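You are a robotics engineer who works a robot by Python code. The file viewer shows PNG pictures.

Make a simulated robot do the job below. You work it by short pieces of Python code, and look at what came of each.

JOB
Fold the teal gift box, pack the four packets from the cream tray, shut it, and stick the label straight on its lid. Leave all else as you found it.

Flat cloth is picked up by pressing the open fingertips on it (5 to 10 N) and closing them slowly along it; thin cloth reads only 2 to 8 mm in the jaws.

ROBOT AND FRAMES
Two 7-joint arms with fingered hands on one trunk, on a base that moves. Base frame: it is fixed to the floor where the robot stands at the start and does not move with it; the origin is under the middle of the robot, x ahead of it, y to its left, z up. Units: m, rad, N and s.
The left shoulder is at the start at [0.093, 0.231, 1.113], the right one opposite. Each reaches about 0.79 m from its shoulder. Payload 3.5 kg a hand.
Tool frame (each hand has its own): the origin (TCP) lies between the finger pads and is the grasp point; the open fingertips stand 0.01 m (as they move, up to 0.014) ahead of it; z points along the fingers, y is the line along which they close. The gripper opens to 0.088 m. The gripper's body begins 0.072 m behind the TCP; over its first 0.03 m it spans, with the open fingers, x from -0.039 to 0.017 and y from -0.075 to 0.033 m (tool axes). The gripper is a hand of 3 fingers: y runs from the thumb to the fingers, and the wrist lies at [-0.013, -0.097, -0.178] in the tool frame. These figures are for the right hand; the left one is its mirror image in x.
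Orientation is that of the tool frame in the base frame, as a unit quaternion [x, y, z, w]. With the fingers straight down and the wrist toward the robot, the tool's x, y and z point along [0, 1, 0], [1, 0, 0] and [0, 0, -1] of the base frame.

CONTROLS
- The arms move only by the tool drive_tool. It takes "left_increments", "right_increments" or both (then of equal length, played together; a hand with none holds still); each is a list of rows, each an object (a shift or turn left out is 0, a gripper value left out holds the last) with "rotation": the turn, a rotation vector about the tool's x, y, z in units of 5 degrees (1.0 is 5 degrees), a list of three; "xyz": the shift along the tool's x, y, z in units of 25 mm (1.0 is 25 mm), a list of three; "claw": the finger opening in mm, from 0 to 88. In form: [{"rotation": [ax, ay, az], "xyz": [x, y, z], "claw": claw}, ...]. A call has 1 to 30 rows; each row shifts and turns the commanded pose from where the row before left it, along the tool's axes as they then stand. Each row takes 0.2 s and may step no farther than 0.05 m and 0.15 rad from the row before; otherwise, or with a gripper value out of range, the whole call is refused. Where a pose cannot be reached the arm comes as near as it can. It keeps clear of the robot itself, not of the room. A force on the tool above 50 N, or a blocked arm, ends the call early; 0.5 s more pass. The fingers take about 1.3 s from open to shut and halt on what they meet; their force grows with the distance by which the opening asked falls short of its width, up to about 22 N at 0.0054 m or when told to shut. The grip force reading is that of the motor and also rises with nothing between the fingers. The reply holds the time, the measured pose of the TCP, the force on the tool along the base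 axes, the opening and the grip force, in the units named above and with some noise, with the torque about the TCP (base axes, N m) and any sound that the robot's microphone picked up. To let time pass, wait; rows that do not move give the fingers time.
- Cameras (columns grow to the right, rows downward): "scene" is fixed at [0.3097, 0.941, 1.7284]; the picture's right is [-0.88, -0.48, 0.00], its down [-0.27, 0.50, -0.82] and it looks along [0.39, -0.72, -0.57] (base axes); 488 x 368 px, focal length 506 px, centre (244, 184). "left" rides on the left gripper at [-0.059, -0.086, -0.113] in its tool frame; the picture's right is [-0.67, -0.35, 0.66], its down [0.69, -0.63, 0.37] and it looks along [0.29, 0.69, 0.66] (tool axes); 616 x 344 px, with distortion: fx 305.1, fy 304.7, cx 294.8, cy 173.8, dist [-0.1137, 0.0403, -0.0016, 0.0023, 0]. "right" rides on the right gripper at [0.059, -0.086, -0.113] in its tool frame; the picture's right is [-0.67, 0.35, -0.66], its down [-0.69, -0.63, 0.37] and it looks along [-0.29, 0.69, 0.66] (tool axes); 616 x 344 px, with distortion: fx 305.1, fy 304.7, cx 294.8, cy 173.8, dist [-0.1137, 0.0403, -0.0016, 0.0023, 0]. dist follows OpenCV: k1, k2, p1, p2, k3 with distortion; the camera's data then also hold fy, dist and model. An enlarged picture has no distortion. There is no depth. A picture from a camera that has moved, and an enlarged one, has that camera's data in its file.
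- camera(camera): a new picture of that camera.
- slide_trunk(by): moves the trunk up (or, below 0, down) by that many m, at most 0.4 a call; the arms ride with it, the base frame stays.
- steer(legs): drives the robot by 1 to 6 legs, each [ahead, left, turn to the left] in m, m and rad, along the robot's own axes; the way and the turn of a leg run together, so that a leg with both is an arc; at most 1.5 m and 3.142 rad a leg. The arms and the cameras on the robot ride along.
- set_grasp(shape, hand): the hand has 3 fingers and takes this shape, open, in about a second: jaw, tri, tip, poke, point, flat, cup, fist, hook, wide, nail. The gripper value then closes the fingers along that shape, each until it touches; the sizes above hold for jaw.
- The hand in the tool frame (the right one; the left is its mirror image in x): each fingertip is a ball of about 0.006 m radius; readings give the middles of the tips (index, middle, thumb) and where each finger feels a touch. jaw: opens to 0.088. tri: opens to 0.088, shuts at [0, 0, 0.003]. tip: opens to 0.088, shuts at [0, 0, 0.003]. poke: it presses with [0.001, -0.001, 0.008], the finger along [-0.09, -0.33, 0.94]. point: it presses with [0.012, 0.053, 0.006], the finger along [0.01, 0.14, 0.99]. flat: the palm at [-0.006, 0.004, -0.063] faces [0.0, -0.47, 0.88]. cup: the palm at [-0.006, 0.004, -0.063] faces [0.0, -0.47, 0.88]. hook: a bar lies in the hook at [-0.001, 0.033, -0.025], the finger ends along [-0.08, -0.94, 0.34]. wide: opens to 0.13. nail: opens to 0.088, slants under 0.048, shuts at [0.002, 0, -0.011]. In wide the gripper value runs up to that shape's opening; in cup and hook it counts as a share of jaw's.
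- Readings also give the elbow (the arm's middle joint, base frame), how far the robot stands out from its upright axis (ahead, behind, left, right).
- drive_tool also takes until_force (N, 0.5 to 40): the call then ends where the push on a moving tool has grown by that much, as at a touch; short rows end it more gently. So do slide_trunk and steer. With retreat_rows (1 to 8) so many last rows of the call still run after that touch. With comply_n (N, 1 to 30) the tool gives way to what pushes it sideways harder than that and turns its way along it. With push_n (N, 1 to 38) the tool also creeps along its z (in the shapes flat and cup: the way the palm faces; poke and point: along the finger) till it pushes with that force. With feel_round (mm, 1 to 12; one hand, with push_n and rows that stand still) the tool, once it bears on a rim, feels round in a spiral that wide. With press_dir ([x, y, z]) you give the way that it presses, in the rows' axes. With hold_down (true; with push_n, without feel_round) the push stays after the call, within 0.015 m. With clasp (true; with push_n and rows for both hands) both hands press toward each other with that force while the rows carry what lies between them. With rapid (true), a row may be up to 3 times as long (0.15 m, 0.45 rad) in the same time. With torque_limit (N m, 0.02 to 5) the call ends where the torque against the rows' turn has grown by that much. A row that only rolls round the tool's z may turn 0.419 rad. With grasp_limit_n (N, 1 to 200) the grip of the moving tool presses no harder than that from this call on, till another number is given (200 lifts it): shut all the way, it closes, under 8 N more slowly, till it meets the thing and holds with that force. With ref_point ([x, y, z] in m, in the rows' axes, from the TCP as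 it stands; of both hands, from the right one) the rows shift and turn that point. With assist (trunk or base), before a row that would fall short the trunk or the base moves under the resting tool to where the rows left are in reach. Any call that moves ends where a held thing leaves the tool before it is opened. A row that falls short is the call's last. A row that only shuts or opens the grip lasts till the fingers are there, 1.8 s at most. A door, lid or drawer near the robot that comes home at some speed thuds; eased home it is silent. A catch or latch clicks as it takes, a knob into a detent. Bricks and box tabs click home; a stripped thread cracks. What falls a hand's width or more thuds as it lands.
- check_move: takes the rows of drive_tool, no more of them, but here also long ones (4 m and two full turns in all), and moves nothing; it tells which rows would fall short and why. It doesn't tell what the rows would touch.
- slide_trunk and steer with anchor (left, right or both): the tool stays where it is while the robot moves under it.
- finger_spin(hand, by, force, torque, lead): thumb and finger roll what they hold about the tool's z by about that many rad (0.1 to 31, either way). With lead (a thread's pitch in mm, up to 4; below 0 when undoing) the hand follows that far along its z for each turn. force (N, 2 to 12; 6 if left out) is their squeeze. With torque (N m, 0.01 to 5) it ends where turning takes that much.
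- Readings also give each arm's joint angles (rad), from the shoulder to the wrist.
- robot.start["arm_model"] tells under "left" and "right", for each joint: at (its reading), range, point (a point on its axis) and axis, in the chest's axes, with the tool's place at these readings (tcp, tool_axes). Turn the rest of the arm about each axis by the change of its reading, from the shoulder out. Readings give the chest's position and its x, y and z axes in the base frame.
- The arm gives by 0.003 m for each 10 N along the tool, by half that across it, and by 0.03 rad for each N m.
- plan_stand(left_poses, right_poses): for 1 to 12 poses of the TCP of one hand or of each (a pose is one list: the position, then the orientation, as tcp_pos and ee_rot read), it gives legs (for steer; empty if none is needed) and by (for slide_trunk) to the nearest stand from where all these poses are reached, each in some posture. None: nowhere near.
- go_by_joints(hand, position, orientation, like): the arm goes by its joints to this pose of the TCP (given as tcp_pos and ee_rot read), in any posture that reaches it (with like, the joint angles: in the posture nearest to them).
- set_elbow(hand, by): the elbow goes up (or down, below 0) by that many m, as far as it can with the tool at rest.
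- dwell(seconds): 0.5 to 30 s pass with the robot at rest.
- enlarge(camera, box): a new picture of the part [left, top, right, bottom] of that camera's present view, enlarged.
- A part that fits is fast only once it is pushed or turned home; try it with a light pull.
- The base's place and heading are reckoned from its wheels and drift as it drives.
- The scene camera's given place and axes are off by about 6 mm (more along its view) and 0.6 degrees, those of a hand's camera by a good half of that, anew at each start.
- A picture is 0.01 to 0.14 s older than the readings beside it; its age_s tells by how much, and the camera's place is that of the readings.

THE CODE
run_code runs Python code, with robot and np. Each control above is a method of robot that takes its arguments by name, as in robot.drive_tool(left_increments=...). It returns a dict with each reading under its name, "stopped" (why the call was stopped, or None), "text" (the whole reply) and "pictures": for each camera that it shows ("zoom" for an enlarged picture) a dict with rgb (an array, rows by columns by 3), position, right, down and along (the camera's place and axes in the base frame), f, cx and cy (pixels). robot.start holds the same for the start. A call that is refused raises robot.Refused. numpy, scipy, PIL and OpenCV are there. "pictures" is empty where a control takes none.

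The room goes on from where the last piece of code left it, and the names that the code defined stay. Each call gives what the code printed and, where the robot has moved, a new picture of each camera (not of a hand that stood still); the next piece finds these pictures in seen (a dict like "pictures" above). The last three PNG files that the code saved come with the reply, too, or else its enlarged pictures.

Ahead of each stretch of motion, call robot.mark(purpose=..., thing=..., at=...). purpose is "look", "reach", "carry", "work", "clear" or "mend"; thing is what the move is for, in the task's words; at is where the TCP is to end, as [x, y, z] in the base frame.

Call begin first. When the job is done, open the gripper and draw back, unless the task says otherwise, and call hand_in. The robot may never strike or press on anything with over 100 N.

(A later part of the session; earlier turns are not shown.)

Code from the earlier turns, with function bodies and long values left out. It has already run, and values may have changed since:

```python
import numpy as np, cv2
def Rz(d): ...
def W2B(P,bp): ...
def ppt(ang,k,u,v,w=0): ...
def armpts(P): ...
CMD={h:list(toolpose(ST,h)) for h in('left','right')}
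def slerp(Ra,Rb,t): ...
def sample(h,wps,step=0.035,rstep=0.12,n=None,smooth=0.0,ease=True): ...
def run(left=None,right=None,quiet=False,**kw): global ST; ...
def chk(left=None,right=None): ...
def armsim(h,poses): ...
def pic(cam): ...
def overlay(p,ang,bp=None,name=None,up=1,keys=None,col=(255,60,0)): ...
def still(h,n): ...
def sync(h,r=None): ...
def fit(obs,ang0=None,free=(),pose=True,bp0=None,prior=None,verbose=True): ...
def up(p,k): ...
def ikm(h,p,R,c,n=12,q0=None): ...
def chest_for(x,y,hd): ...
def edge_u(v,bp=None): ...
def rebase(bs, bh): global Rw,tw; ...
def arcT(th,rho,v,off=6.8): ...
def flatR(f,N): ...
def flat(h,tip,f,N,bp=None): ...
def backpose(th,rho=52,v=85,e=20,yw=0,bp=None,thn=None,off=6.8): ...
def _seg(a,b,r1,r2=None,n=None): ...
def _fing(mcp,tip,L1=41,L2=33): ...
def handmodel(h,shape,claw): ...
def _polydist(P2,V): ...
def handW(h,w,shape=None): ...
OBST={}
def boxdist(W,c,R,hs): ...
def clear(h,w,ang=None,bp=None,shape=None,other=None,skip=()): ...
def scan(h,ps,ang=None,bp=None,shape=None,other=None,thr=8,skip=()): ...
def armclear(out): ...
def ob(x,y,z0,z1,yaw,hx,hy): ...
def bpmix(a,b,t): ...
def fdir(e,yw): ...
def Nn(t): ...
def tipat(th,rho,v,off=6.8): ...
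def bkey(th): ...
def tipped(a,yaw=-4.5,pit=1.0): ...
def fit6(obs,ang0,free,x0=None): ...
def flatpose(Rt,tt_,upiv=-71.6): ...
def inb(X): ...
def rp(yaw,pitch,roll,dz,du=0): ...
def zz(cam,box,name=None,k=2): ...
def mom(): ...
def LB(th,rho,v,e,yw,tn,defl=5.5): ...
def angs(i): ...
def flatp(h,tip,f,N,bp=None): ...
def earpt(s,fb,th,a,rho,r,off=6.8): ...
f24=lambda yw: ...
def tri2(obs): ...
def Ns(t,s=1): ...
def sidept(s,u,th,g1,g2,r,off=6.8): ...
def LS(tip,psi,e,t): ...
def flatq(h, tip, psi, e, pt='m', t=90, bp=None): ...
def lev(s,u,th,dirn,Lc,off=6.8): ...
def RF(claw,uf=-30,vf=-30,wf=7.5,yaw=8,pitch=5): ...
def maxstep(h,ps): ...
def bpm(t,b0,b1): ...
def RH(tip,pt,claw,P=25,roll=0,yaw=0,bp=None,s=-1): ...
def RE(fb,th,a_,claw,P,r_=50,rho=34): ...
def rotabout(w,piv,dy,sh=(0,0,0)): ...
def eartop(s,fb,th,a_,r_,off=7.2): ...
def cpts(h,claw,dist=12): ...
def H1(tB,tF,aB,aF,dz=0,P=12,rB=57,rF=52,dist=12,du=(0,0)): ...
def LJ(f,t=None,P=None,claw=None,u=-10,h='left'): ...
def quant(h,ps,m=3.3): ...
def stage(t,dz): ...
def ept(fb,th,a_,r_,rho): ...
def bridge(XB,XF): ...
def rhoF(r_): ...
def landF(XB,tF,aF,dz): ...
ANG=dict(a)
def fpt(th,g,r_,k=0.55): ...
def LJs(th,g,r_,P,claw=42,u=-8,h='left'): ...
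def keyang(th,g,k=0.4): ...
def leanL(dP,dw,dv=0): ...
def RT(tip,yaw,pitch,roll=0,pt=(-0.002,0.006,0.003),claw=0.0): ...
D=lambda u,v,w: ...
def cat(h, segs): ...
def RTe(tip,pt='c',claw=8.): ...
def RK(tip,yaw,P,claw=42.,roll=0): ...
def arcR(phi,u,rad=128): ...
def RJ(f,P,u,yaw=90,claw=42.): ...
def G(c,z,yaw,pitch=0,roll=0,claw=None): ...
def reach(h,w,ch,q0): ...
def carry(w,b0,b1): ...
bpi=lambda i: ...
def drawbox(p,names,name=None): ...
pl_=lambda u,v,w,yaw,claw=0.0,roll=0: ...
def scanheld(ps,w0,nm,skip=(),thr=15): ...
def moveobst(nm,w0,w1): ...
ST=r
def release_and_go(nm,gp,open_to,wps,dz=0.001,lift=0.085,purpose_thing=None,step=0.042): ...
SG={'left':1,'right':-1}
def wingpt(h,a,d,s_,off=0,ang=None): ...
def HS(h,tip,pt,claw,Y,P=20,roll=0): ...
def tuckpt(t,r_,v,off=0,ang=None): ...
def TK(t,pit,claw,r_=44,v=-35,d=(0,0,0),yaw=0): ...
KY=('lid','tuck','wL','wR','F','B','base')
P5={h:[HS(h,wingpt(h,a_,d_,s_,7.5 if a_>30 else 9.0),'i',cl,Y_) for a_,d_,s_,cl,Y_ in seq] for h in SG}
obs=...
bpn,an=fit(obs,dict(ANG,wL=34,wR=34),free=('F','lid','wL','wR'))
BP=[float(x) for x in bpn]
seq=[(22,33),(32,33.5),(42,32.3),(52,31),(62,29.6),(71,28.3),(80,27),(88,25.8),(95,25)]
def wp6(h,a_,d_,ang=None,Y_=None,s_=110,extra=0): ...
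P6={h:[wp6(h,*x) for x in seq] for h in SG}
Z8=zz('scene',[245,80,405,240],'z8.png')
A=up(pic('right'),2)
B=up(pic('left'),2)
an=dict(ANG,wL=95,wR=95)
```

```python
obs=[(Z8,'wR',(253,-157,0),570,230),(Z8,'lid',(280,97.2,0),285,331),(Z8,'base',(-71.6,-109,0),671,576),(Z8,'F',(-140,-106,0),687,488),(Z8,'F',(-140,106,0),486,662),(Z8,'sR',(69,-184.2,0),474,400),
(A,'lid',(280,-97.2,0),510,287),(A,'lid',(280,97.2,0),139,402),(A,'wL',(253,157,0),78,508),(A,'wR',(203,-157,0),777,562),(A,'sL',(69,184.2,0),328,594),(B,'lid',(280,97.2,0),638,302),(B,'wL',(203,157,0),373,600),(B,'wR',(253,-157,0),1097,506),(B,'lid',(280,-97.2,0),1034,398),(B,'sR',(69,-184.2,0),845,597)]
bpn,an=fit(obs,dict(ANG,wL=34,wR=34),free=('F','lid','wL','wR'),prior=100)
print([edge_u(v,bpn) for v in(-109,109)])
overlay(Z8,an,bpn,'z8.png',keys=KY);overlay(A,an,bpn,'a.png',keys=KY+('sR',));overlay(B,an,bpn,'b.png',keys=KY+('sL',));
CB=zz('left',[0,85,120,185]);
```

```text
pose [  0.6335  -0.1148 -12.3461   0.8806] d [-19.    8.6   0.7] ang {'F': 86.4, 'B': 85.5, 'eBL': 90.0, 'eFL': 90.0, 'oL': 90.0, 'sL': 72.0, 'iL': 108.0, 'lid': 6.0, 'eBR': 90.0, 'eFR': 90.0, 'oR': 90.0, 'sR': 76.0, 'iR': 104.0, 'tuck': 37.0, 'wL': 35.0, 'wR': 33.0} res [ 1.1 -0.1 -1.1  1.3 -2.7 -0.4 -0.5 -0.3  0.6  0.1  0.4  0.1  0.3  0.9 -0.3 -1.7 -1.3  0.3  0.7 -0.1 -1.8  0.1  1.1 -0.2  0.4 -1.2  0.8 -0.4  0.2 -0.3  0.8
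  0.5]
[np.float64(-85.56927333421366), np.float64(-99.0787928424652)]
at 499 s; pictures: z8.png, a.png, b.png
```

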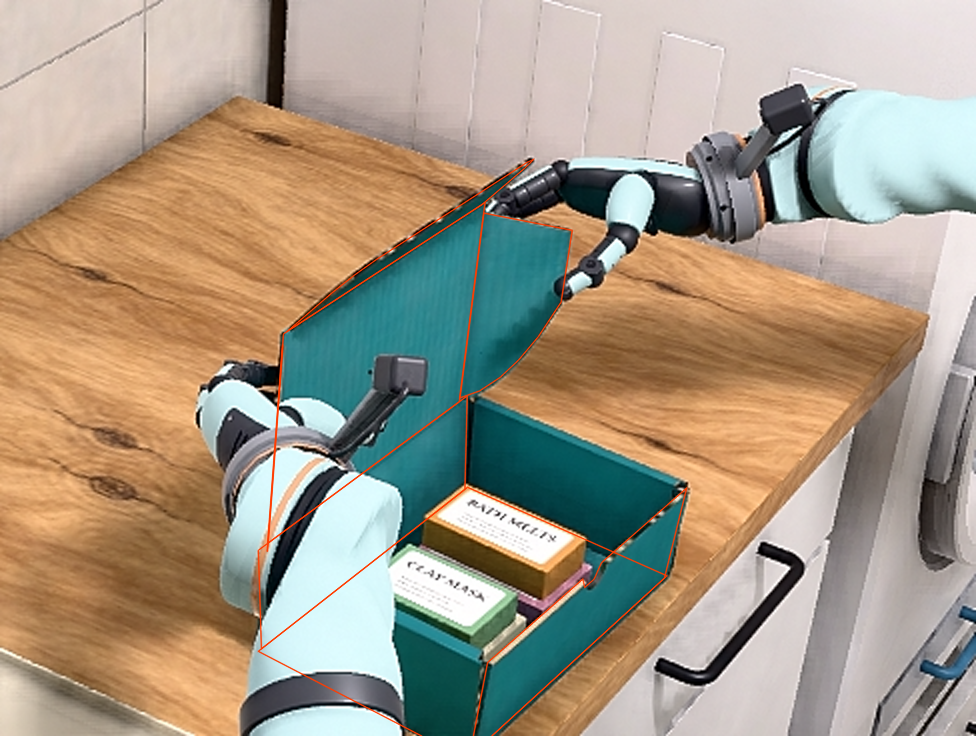

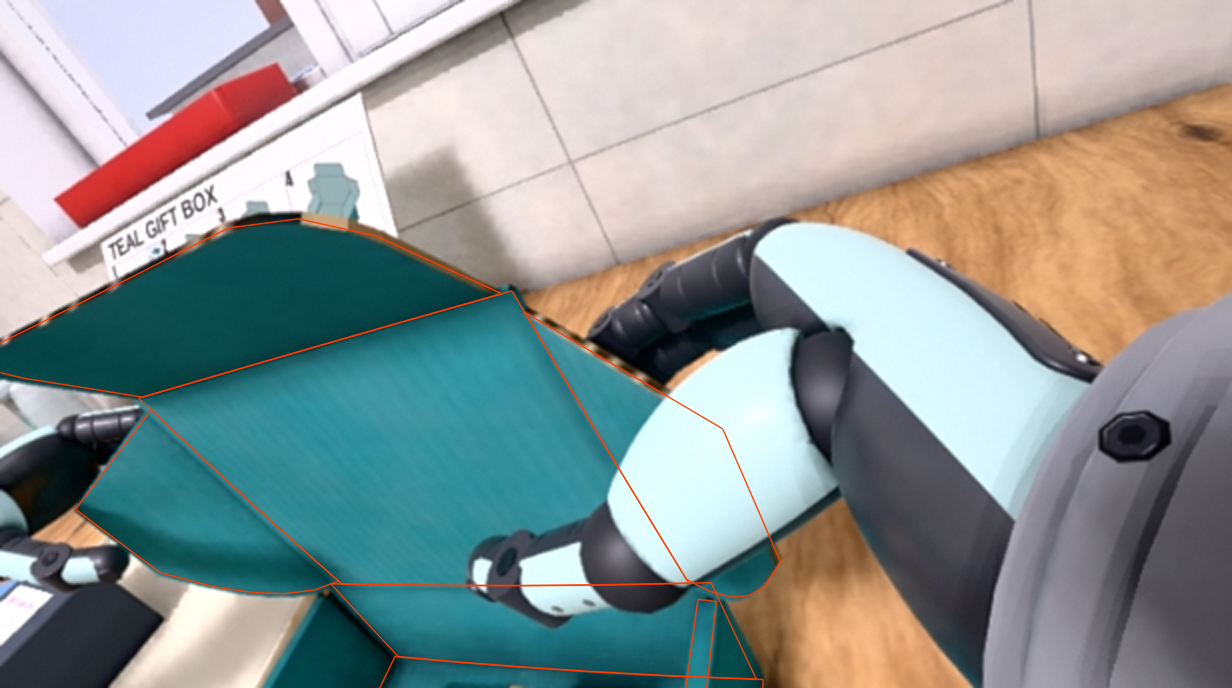

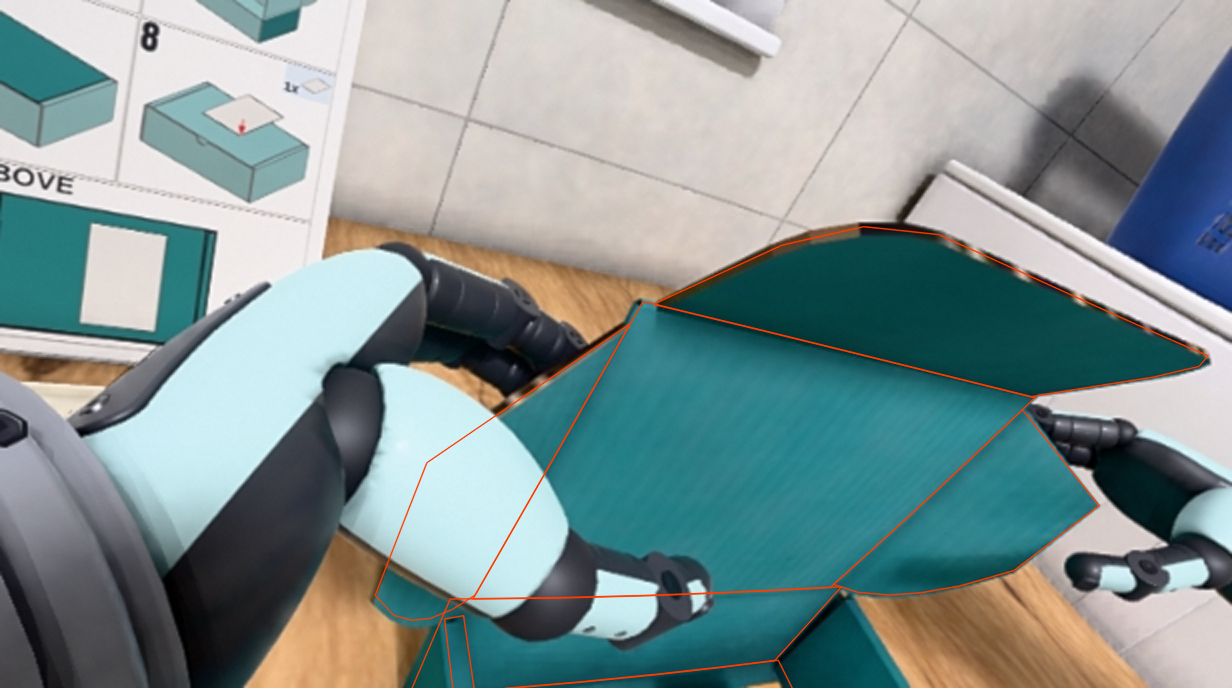

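```python
b0=list(BP);BP=[float(x) for x in bpn];ANG.update(F=86.4,B=85.5,lid=4.0,wL=34.,wR=33.)
sync('left');sync('right')
DP,SP=35,103
W0={h:HS(h,wingpt(h,34,DP,SP),'c',26.,44) for h in SG}
P1={}
for h in SG:
    p,R=CMD[h];mid=(0.5*(p+W0[h][0])+D(5,0,0),slerp(R,W0[h][1],0.5),42.)
    P1[h]=quant(h,sample(h,[mid,W0[h]],n=7,smooth=0.005));scan(h,P1[h],ANG,thr=9);print(maxstep(h,P1[h]))
bA=list(BP);bB=[0.664,-0.124,-12.0,BP[3]]
P4={}
for h in SG:
    P4[h]=[]
    for i in range(1,11):
        t=i/10;tt=t*t*(3-2*t)
        w=HS(h,wingpt(h,38+48*t,DP,SP)+[0,0,0.7*np.sin(np.pi*t)],'c',0.,44+22*t)
        P4[h].append(carry(w,bA,[a+(b-a)*tt for a,b in zip(bA,bB)]))
    P4[h]+=[P4[h][-1]]*2
print('hands apart',min(clear('left',P4['left'][-1],None,other=handW('right',P4['right'][-1]),skip=tuple(OBST)).values()))
for h in SG: scan(h,[P4[h][-1]],dict(ANG,wL=84,wR=84),bp=bB,thr=25)
ol=armsim('left',P1['left']+P4['left']);orr=armsim('right',P1['right']+P4['right']);armclear(ol);armclear(orr)
print('arms apart',np.linalg.norm(armpts(ol[-1][2])[:,None]-armpts(orr[-1][2])[None],axis=2).min())
chk(**{h:P1[h]+P4[h] for h in SG})
```

```text
left near: index-wL -3@0, index-lid -3@0, middle-wL -1@0, middle-lid 0@0
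(np.float64(0.006232743659361778), np.float64(0.1114872988633958))
right near: index-wR -1@0, middle-wR 1@0, index-lid 4@0, middle-lid 8@0
(np.float64(0.005407966766490134), np.float64(0.10673519503119162))
hands apart 58.947260176164164
left near: index-wL -3@0, middle-wL -2@0, thumb-wL 0@0, thenar-wL 23@0, index-lid 25@0
right near: index-wR -3@0, middle-wR -2@0, thumb-wR 0@0, thenar-wR 23@0, index-lid 25@0
left max err 0.000 end q [ 0.7 -0.1 -0.2  1.8 -0.3 -1.6  2.4] elbow [0.38 0.15 0.92] dryer 0.617
right max err 0.000 end q [ 0.7  0.1 -0.3  1.8  0.  -1.5  2.4] elbow [ 0.28 -0.25  0.93] dryer 0.249
  arm clearance {}
  arm clearance {}
arms apart 0.16370243712159513
19 rows; every row is in reach
left fingertips at the last pose, as now bent (base frame): [[0.746, -0.012, 1.059], [0.742, -0.009, 1.045], [0.707, -0.062, 1.054]]
right fingertips at the last pose, as now bent (base frame): [[0.695, -0.259, 1.056], [0.69, -0.261, 1.044], [0.678, -0.199, 1.052]]
at 499 s; pictures: scene
```

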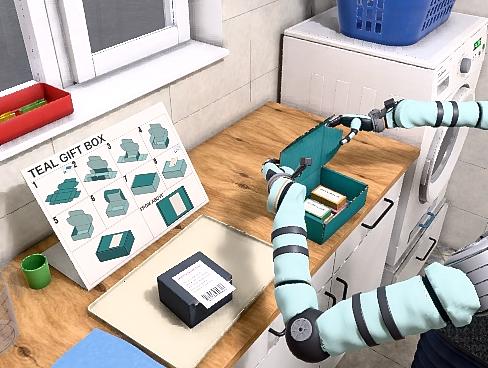

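```python
import inspect
zz('scene',[245,80,405,240],'s.png')
from PIL import Image
Image.fromarray(up(pic('left'),2)['rgb']).save('l.png')
Image.fromarray(up(pic('right'),2)['rgb']).save('r.png')
```

```text
at 499 s; pictures: s.png, l.png, r.png
```

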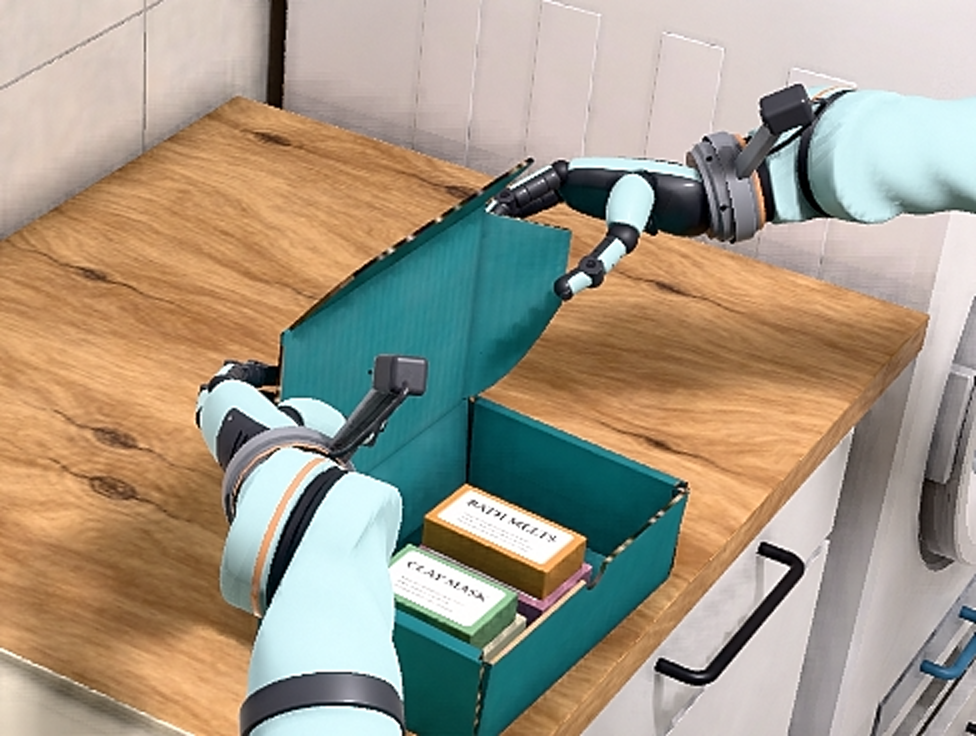

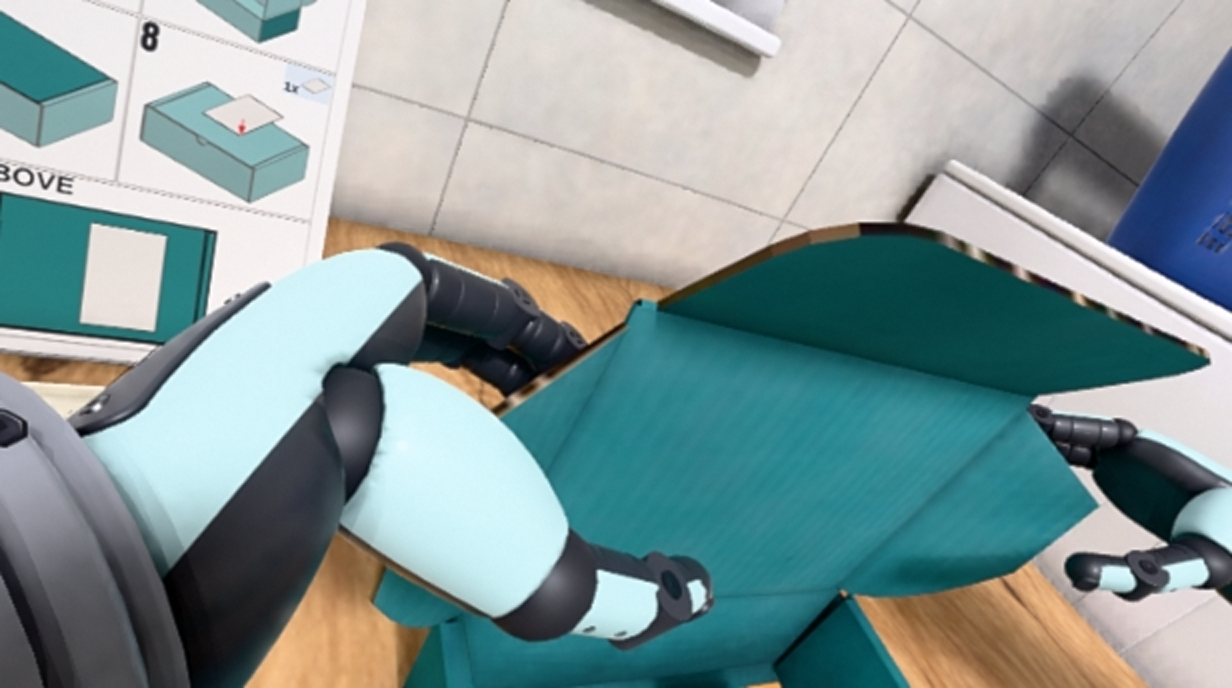

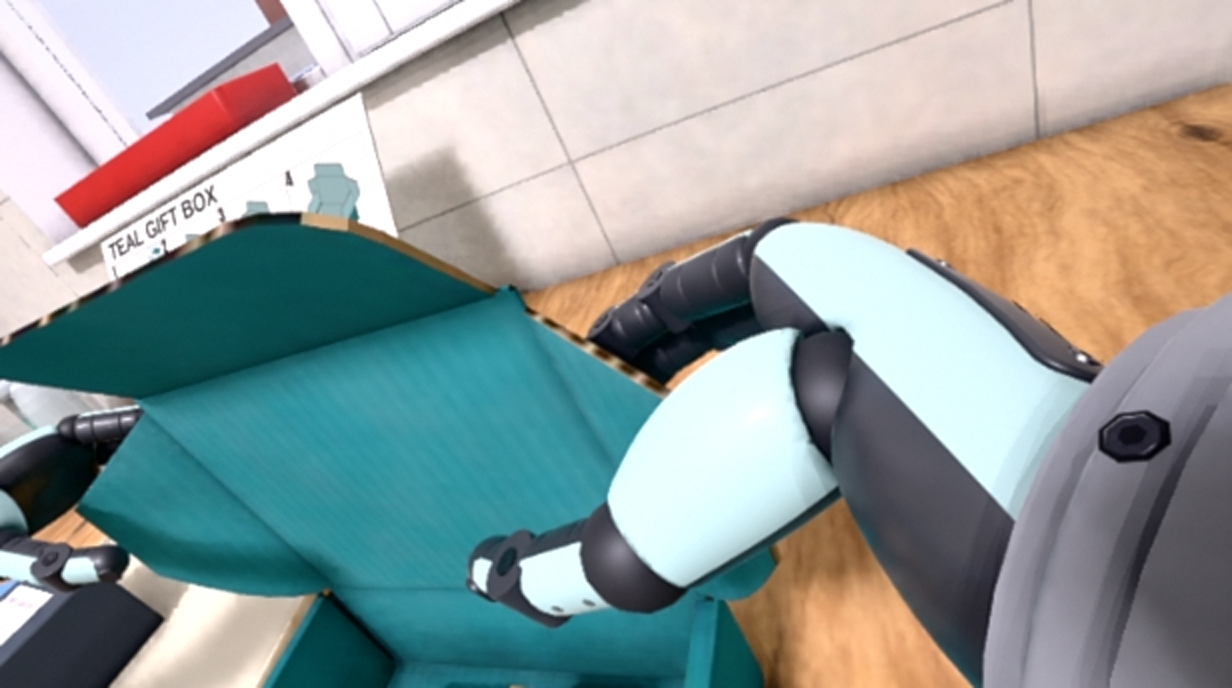

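```python
np.set_printoptions(precision=1,suppress=True,linewidth=200)
def show(ps,bp=None):
    bp=BP if bp is None else bp
    for w in ps:
        Rb=Rz(-bp[2])@w[1]
        print(W2B(w[0],bp), 'z',np.round(Rb[:,2],2).tolist(),'y',np.round(Rb[:,1],2).tolist(), w[2])
for h in ('left','right'):
    print(h,'now',W2B(CMD[h][0],BP)); show(P1[h]); print('P4'); show(P4[h])
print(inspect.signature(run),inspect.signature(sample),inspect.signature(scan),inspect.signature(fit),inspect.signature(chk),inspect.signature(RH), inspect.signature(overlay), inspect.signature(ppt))
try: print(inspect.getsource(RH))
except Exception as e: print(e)
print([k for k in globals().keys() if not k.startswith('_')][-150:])
```

```text
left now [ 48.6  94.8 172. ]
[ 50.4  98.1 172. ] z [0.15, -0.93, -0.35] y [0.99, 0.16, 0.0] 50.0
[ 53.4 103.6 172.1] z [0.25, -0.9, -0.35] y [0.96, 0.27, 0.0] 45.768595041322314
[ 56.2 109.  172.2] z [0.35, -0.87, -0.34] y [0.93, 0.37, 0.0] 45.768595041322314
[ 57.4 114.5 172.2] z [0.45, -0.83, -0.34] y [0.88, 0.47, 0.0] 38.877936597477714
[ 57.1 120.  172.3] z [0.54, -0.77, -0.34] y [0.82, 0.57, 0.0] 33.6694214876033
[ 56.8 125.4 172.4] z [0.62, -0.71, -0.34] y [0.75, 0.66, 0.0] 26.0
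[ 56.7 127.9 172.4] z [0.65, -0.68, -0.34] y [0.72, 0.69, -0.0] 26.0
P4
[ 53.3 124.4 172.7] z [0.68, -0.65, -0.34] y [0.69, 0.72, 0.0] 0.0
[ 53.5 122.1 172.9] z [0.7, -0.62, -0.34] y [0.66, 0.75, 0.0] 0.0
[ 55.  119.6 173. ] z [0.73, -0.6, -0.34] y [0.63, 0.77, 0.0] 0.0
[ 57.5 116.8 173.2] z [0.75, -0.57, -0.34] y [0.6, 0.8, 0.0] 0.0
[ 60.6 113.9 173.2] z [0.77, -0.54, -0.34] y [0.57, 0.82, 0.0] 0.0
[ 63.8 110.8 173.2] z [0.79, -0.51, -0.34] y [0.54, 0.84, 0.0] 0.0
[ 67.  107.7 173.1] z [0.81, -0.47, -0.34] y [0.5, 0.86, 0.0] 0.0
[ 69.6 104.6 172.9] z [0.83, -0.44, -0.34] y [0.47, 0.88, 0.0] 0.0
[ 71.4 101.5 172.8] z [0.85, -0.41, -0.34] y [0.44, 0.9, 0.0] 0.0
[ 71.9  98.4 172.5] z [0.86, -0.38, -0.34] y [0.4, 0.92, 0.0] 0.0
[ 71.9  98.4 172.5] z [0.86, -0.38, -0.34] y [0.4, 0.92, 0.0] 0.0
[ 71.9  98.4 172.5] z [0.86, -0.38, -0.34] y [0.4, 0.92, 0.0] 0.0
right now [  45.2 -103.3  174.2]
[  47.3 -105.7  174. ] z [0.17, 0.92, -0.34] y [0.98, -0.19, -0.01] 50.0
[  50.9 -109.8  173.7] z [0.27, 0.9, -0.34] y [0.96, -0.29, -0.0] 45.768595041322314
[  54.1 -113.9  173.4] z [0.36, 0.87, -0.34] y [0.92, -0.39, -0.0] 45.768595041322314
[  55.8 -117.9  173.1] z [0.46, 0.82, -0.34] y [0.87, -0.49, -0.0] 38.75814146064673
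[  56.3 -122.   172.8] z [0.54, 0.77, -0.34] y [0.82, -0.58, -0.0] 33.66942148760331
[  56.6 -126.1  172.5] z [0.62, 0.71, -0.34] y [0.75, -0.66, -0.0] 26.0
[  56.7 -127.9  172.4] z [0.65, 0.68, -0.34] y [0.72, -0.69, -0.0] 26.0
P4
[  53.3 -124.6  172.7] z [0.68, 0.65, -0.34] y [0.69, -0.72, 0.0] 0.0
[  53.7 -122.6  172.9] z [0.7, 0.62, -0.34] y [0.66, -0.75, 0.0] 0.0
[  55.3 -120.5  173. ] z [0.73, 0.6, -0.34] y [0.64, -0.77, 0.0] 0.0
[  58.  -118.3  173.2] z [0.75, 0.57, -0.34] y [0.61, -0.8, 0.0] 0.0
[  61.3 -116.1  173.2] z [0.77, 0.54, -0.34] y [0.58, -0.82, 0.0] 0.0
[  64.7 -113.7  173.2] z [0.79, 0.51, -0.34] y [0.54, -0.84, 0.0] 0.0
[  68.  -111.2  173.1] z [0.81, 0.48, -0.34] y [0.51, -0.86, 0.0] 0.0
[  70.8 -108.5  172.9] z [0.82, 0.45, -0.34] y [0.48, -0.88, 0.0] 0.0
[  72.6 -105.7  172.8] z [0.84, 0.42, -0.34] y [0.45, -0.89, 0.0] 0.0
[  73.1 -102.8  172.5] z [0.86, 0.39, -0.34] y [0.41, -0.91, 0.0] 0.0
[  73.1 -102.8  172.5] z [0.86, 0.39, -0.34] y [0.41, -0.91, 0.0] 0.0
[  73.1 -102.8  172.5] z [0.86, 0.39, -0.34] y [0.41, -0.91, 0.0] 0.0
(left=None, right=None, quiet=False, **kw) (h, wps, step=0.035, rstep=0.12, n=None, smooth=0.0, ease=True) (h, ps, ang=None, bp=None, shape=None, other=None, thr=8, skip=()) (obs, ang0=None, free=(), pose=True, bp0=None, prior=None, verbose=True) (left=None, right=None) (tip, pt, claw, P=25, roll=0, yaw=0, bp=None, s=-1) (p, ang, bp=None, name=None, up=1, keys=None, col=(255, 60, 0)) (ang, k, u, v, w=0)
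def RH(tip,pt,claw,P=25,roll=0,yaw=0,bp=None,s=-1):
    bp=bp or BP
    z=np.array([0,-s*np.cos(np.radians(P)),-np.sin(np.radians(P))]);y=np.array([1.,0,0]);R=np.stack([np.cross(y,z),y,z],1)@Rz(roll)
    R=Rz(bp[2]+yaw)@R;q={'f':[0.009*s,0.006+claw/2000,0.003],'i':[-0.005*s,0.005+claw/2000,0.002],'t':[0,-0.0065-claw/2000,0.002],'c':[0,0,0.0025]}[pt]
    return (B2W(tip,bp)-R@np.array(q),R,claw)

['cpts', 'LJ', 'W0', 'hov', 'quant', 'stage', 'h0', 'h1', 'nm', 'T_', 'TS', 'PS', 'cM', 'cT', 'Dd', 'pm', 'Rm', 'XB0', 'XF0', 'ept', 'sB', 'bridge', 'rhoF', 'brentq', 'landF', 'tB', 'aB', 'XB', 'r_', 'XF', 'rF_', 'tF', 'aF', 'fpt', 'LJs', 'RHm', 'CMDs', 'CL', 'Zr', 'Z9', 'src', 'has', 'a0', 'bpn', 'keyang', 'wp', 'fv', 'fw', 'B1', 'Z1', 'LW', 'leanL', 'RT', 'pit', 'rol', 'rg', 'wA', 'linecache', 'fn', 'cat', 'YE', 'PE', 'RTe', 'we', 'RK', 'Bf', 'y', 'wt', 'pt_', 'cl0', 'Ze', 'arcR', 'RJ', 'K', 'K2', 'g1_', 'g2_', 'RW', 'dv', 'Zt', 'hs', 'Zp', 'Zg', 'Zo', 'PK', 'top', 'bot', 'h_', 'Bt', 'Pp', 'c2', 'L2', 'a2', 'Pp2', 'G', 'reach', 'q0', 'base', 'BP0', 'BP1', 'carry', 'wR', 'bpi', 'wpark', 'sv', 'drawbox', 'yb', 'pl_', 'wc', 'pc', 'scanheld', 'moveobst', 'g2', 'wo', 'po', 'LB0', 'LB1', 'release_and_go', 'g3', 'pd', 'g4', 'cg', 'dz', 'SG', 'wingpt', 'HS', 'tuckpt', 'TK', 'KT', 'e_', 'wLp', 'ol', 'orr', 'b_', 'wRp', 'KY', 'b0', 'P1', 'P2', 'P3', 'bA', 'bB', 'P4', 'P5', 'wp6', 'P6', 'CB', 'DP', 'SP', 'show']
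at 499 s; pictures: none, as the robot has not moved
```

```python
robot.mark(purpose='mend',thing='lid wings of the teal gift box',at=[float(x) for x in W0['right'][0]])
run(**P1)
np.set_printoptions(precision=3)
zz('scene',[245,80,405,240],'s.png')
Image.fromarray(up(pic('left'),2)['rgb']).save('l.png')
Image.fromarray(up(pic('right'),2)['rgb']).save('r.png')
```

```text
> left joints allow a turn about the tool's z of: [5.585, -1.047]
  > right joints allow a turn about the tool's z of: [1.222, -5.76]
L t501.2 tcp [ 57.8 126.6 174.2] dcmd [ 1.1 -1.3  1.7] drot [-0.3 -0.2 -0. ] F [ 0.5 -0.4 -1. ] w 0.0258 g 0.1 elb [0.4 0.3 0.9] q [ 0.7  0.4 -0.3  2.1  0.4 -1.5  2.4]
   tips [[73.7, 135.8, 178.0], [72.6, 141.1, 164.1], [45.7, 109.9, 173.6]]
R t501.2 tcp [  56.5 -128.4  172.3] dcmd [-0.2 -0.5 -0.2] drot [-0.2 -0.2  0.1] F [ 1.2  0.5 -0.5] w 0.0262 g 0.0 elb [ 0.2 -0.4  1. ] q [ 0.8  0.8 -0.5  2.   0.5 -1.2  2.5]
   tips [[71.8, -137.0, 176.1], [70.1, -141.1, 162.8], [46.6, -115.8, 172.0]]
at 501 s; pictures: scene, right, left, s.png, l.png, r.png
```

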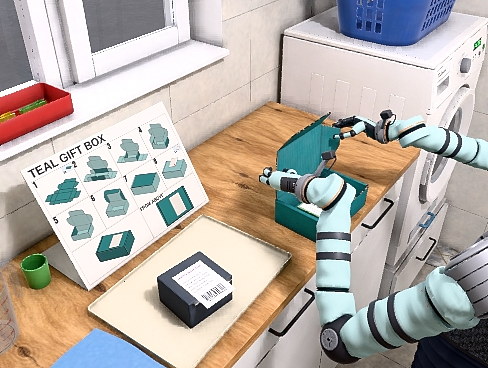

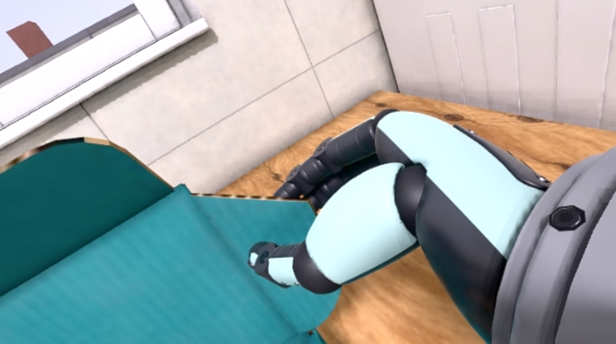

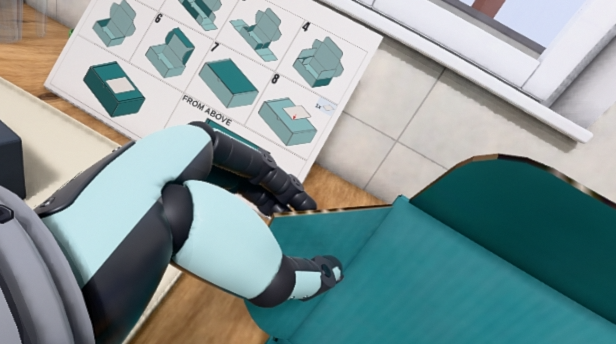

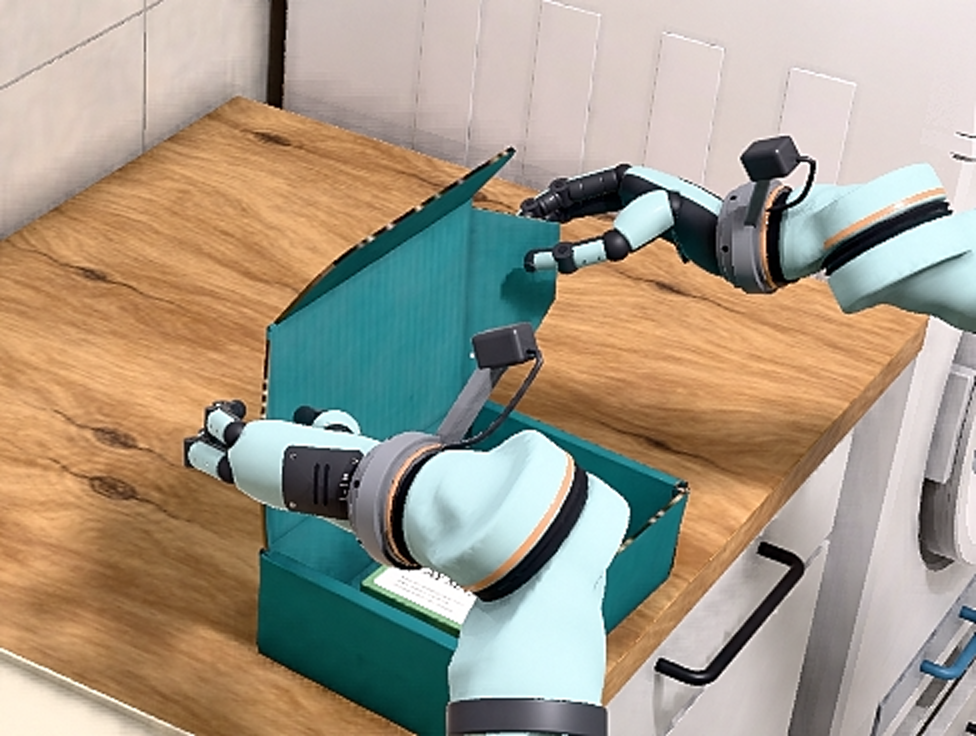

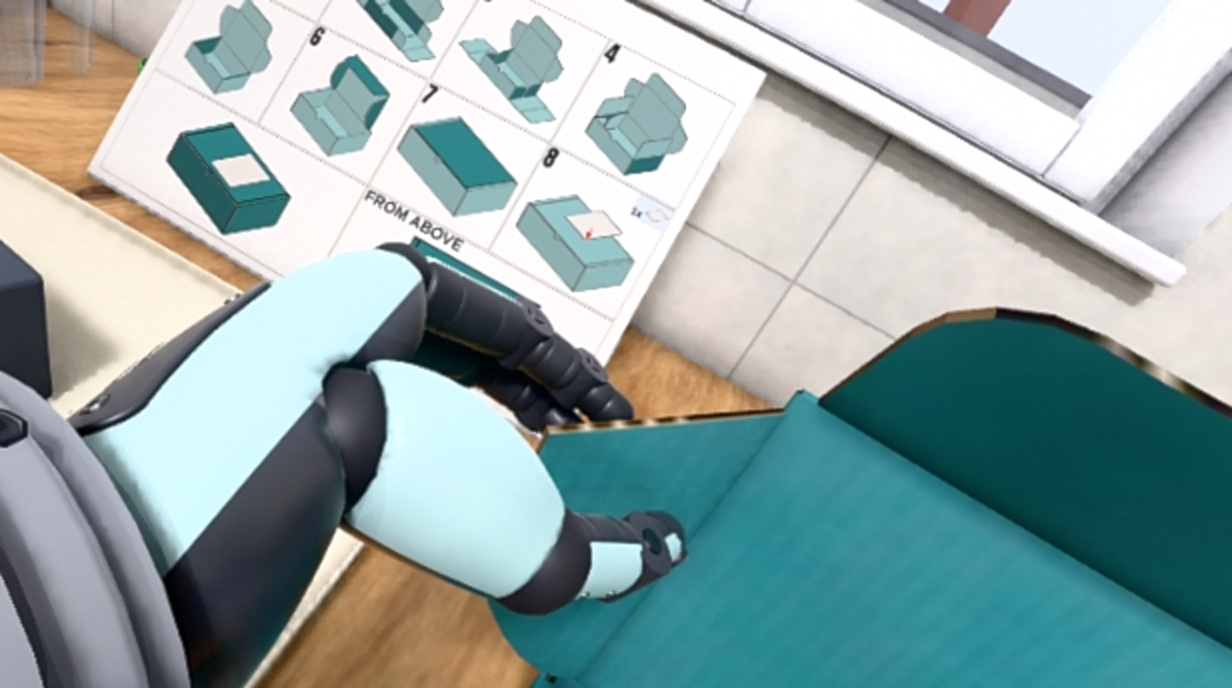

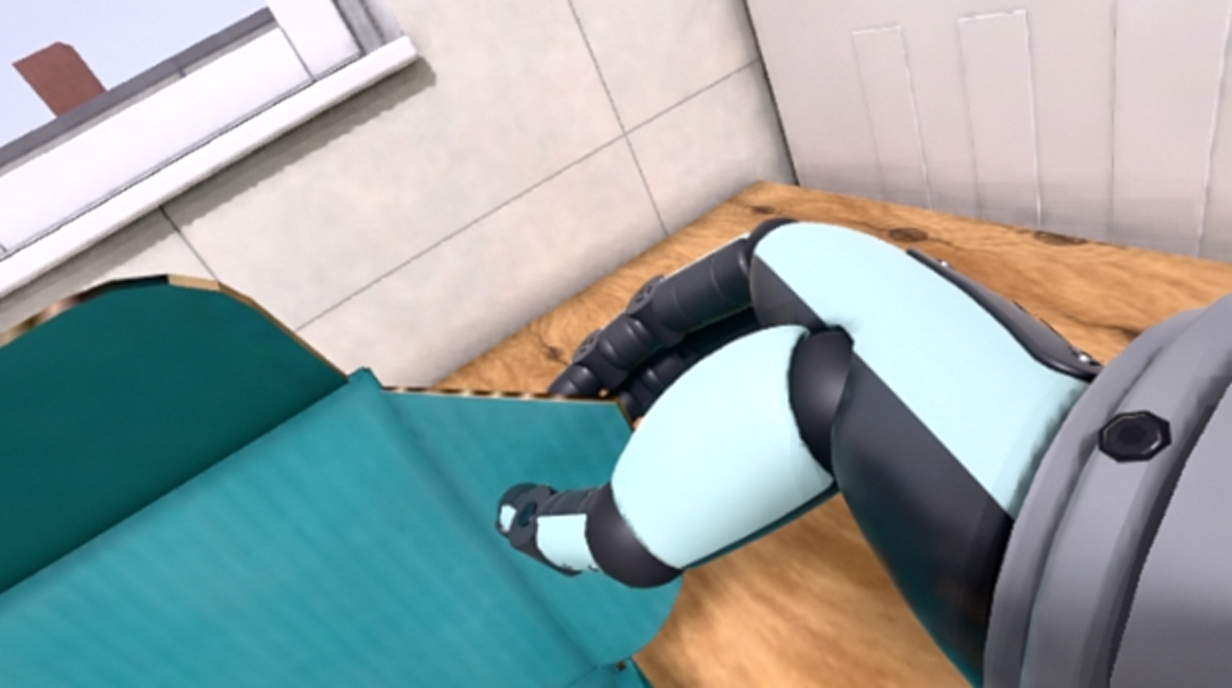

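```python
pl_=up(pic('left'),2); pr_=up(pic('right'),2)
ps_=zz('scene',[245,80,405,240],'s0.png')
print(type(ps_))
overlay(pl_,ANG,BP,'l.png',keys=KY); overlay(pr_,ANG,BP,'r.png',keys=KY); overlay(ps_,ANG,BP,'s.png',keys=KY)
```

```text
<class 'dict'>
at 501 s; pictures: l.png, r.png, s.png
```

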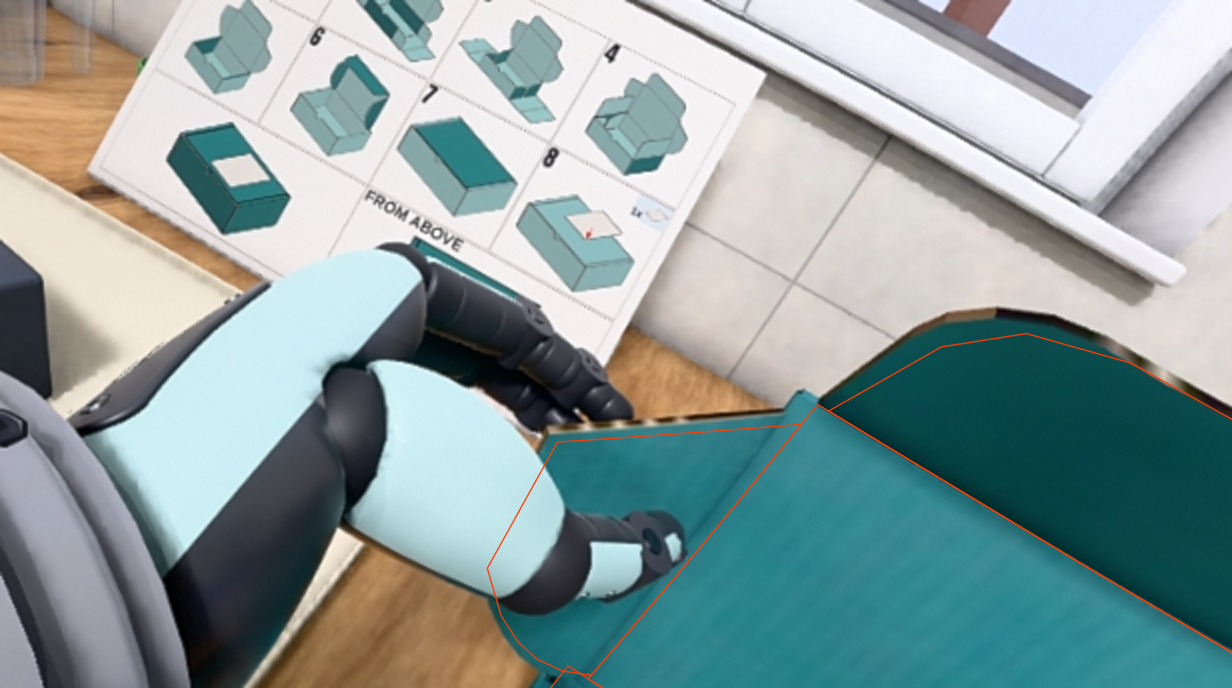

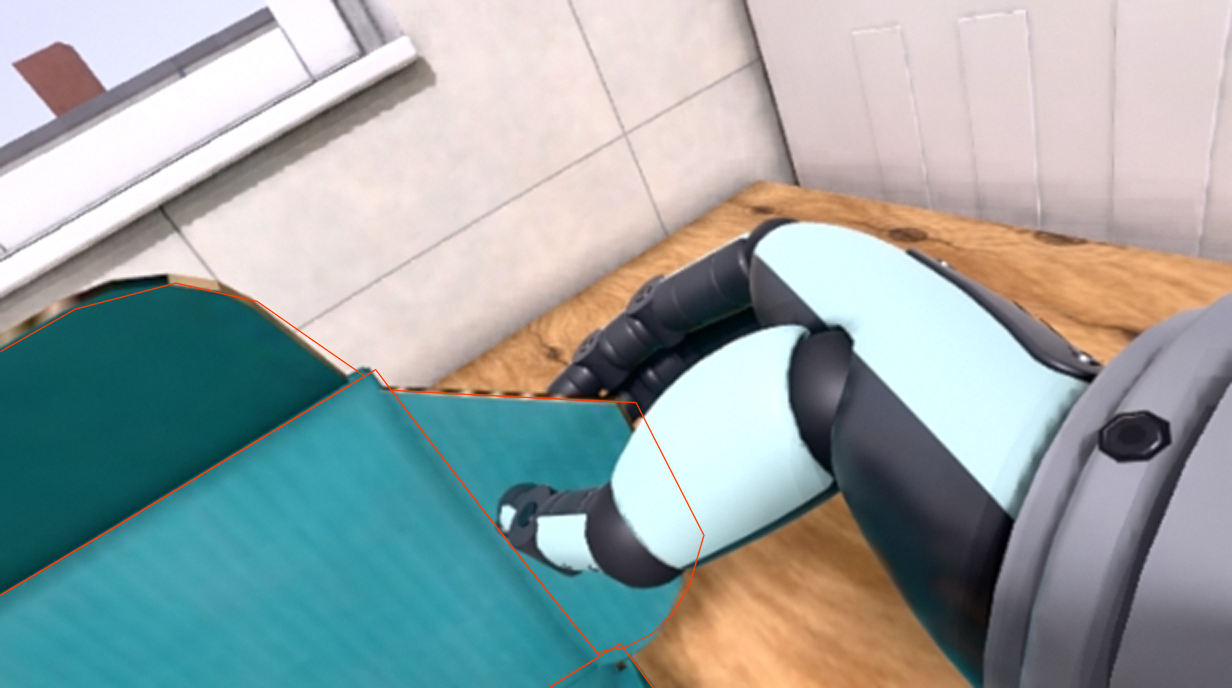

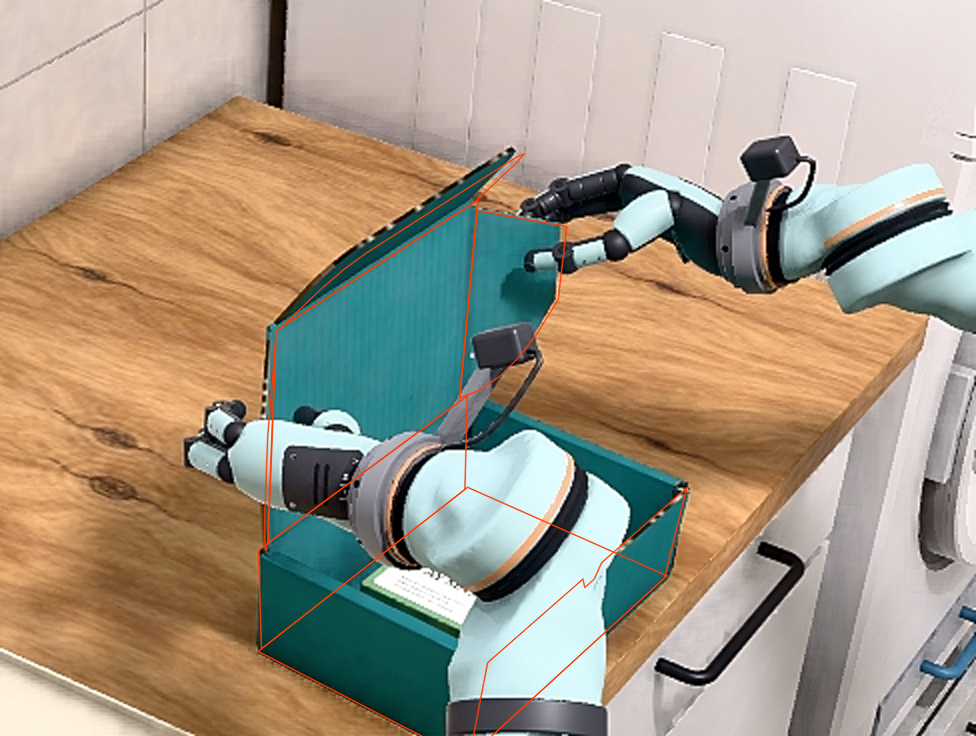

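```python
robot.mark(purpose='work',thing='lid wings of the teal gift box',at=[float(x) for x in P4['right'][-1][0]])
run(**{h:[(W0[h][0],W0[h][1],0.0)]*3 for h in ('left','right')},grasp_limit_n=18)
w=[ST[h]['opening'] if h in ST else None for h in ('left','right')] if False else None
print([k for k in ST.keys()])
```

```text
> left_mean force: [0.25, 0.21, 0.24]
  > left_touch: [[-0.0038, 0.0007, 0.003], [0.0083, -0.0003, 0.0032], [0.0004, -0.0036, 0.0023]]
  > right_mean force: [-0.12, -0.2, -0.01]
  > right_touch: [[0.005, 0.0001, 0.0023], [-0.0078, 0.0, 0.0025], [-0.0001, -0.0028, 0.0026]]
  > left joints allow a turn about the tool's z of: [5.585, -1.047]
  > right joints allow a turn about the tool's z of: [1.222, -5.76]
L t503.1 tcp [ 58.  126.3 173.9] dcmd [ 1.3 -1.6  1.4] drot [-0.1 -0.  -0.2] F [ 0.1  0.2 -0.6] w 0.0 g 17.9 elb [0.43 0.29 0.93] q [ 0.7  0.4 -0.3  2.1  0.4 -1.5  2.4]
   tips [[63.8, 124.1, 176.2], [60.3, 129.1, 165.1], [54.2, 120.3, 173.3]]
R t503.1 tcp [  57.  -127.6  172.7] dcmd [0.3 0.3 0.2] drot [-0.1  0.1  0.3] F [ 0.4 -0.1  0.7] w 0.0 g 18.1 elb [ 0.24 -0.41  1.01] q [ 0.8  0.8 -0.5  2.   0.5 -1.2  2.5]
   tips [[62.2, -126.1, 176.3], [59.4, -130.8, 164.9], [53.5, -121.9, 171.9]]
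['stopped', 'text', 'time', 'left_tcp_pos', 'left_ee_rot', 'left_wrist_force', 'left_mean force', 'left_torque', 'left_width', 'left_grip_force', 'left_shape', 'left_fingertips', 'left_touch', 'left_joint angles', 'left_elbow', 'right_tcp_pos', 'right_ee_rot', 'right_wrist_force', 'right_mean force', 'right_torque', 'right_width', 'right_grip_force', 'right_shape', 'right_fingertips', 'right_touch', 'right_joint angles', 'right_elbow', "left joints allow a turn about the tool's z of", "right joints allow a turn about the tool's z of", 'trunk travel left (down, up)', 'robot x, y, heading', 'stands out', 'chest position', 'chest axes', 'pictures']
at 503 s; pictures: scene, right, left
```

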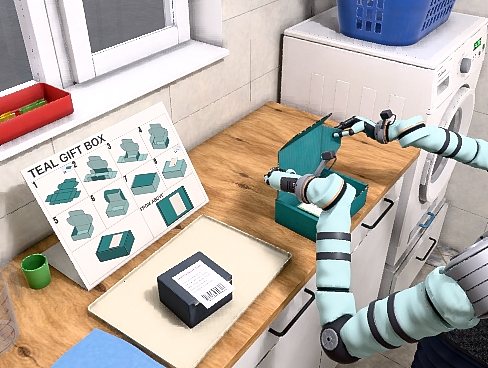

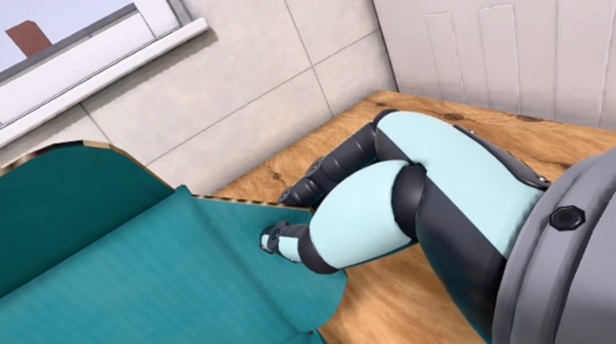

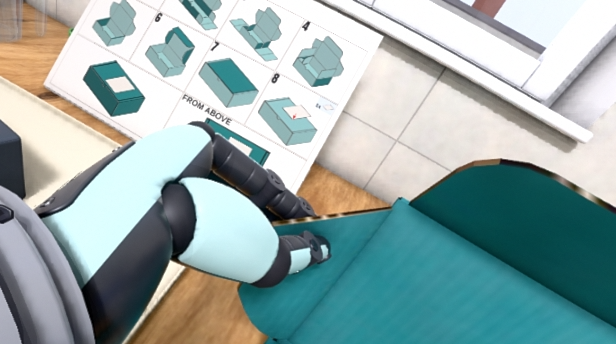

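```python
run(**P4)
BP=list(bB); ANG.update(wL=86.,wR=86.,lid=4.)
pl_=up(pic('left'),2); pr_=up(pic('right'),2)
ps_=zz('scene',[245,80,405,240],'s0.png')
overlay(pl_,ANG,BP,'l.png',keys=KY); overlay(pr_,ANG,BP,'r.png',keys=KY); overlay(ps_,ANG,BP,'s.png',keys=KY)
```

```text
> left_mean force: [1.24, 8.94, 3.46]
  > left_touch: [[-0.0052, 0.0022, 0.0048], [0.0066, 0.0004, 0.0052], [-0.0005, -0.0031, 0.0004]]
  > right_mean force: [-3.15, -8.97, 3.48]
  > right_touch: [[0.007, 0.0009, 0.0044], [-0.0067, -0.0003, 0.0068], [0.0013, -0.003, 0.0011]]
  > left joints allow a turn about the tool's z of: [4.189, -0.524]
  > right joints allow a turn about the tool's z of: [0.873, -4.363]
L t506.0 tcp [ 69.1 100.  176.8] dcmd [-2.9  1.6  4.2] drot [ 0.4 -0.2  0.2] F [-0.5  7.5  4.9] w 0.0 g 17.7 elb [0.42 0.19 0.93] q [ 0.8  0.1 -0.4  1.8 -0.1 -1.8  2.7]
   tips [[75.8, 101.2, 179.7], [70.1, 102.6, 167.8], [68.7, 93.9, 177.5]]
R t506.0 tcp [  71.  -105.5  173.7] dcmd [-2.2 -2.7  1.1] drot [-0.2  0.  -0.1] F [-0.9 -9.   3.3] w 0.0 g 18.2 elb [ 0.29 -0.3   0.95] q [ 0.8  0.3 -0.4  1.9  0.1 -1.7  2.6]
   tips [[77.0, -107.4, 177.7], [72.3, -108.6, 165.2], [70.3, -97.2, 175.2]]
at 506 s; pictures: scene, right, left, l.png, r.png, s.png
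```

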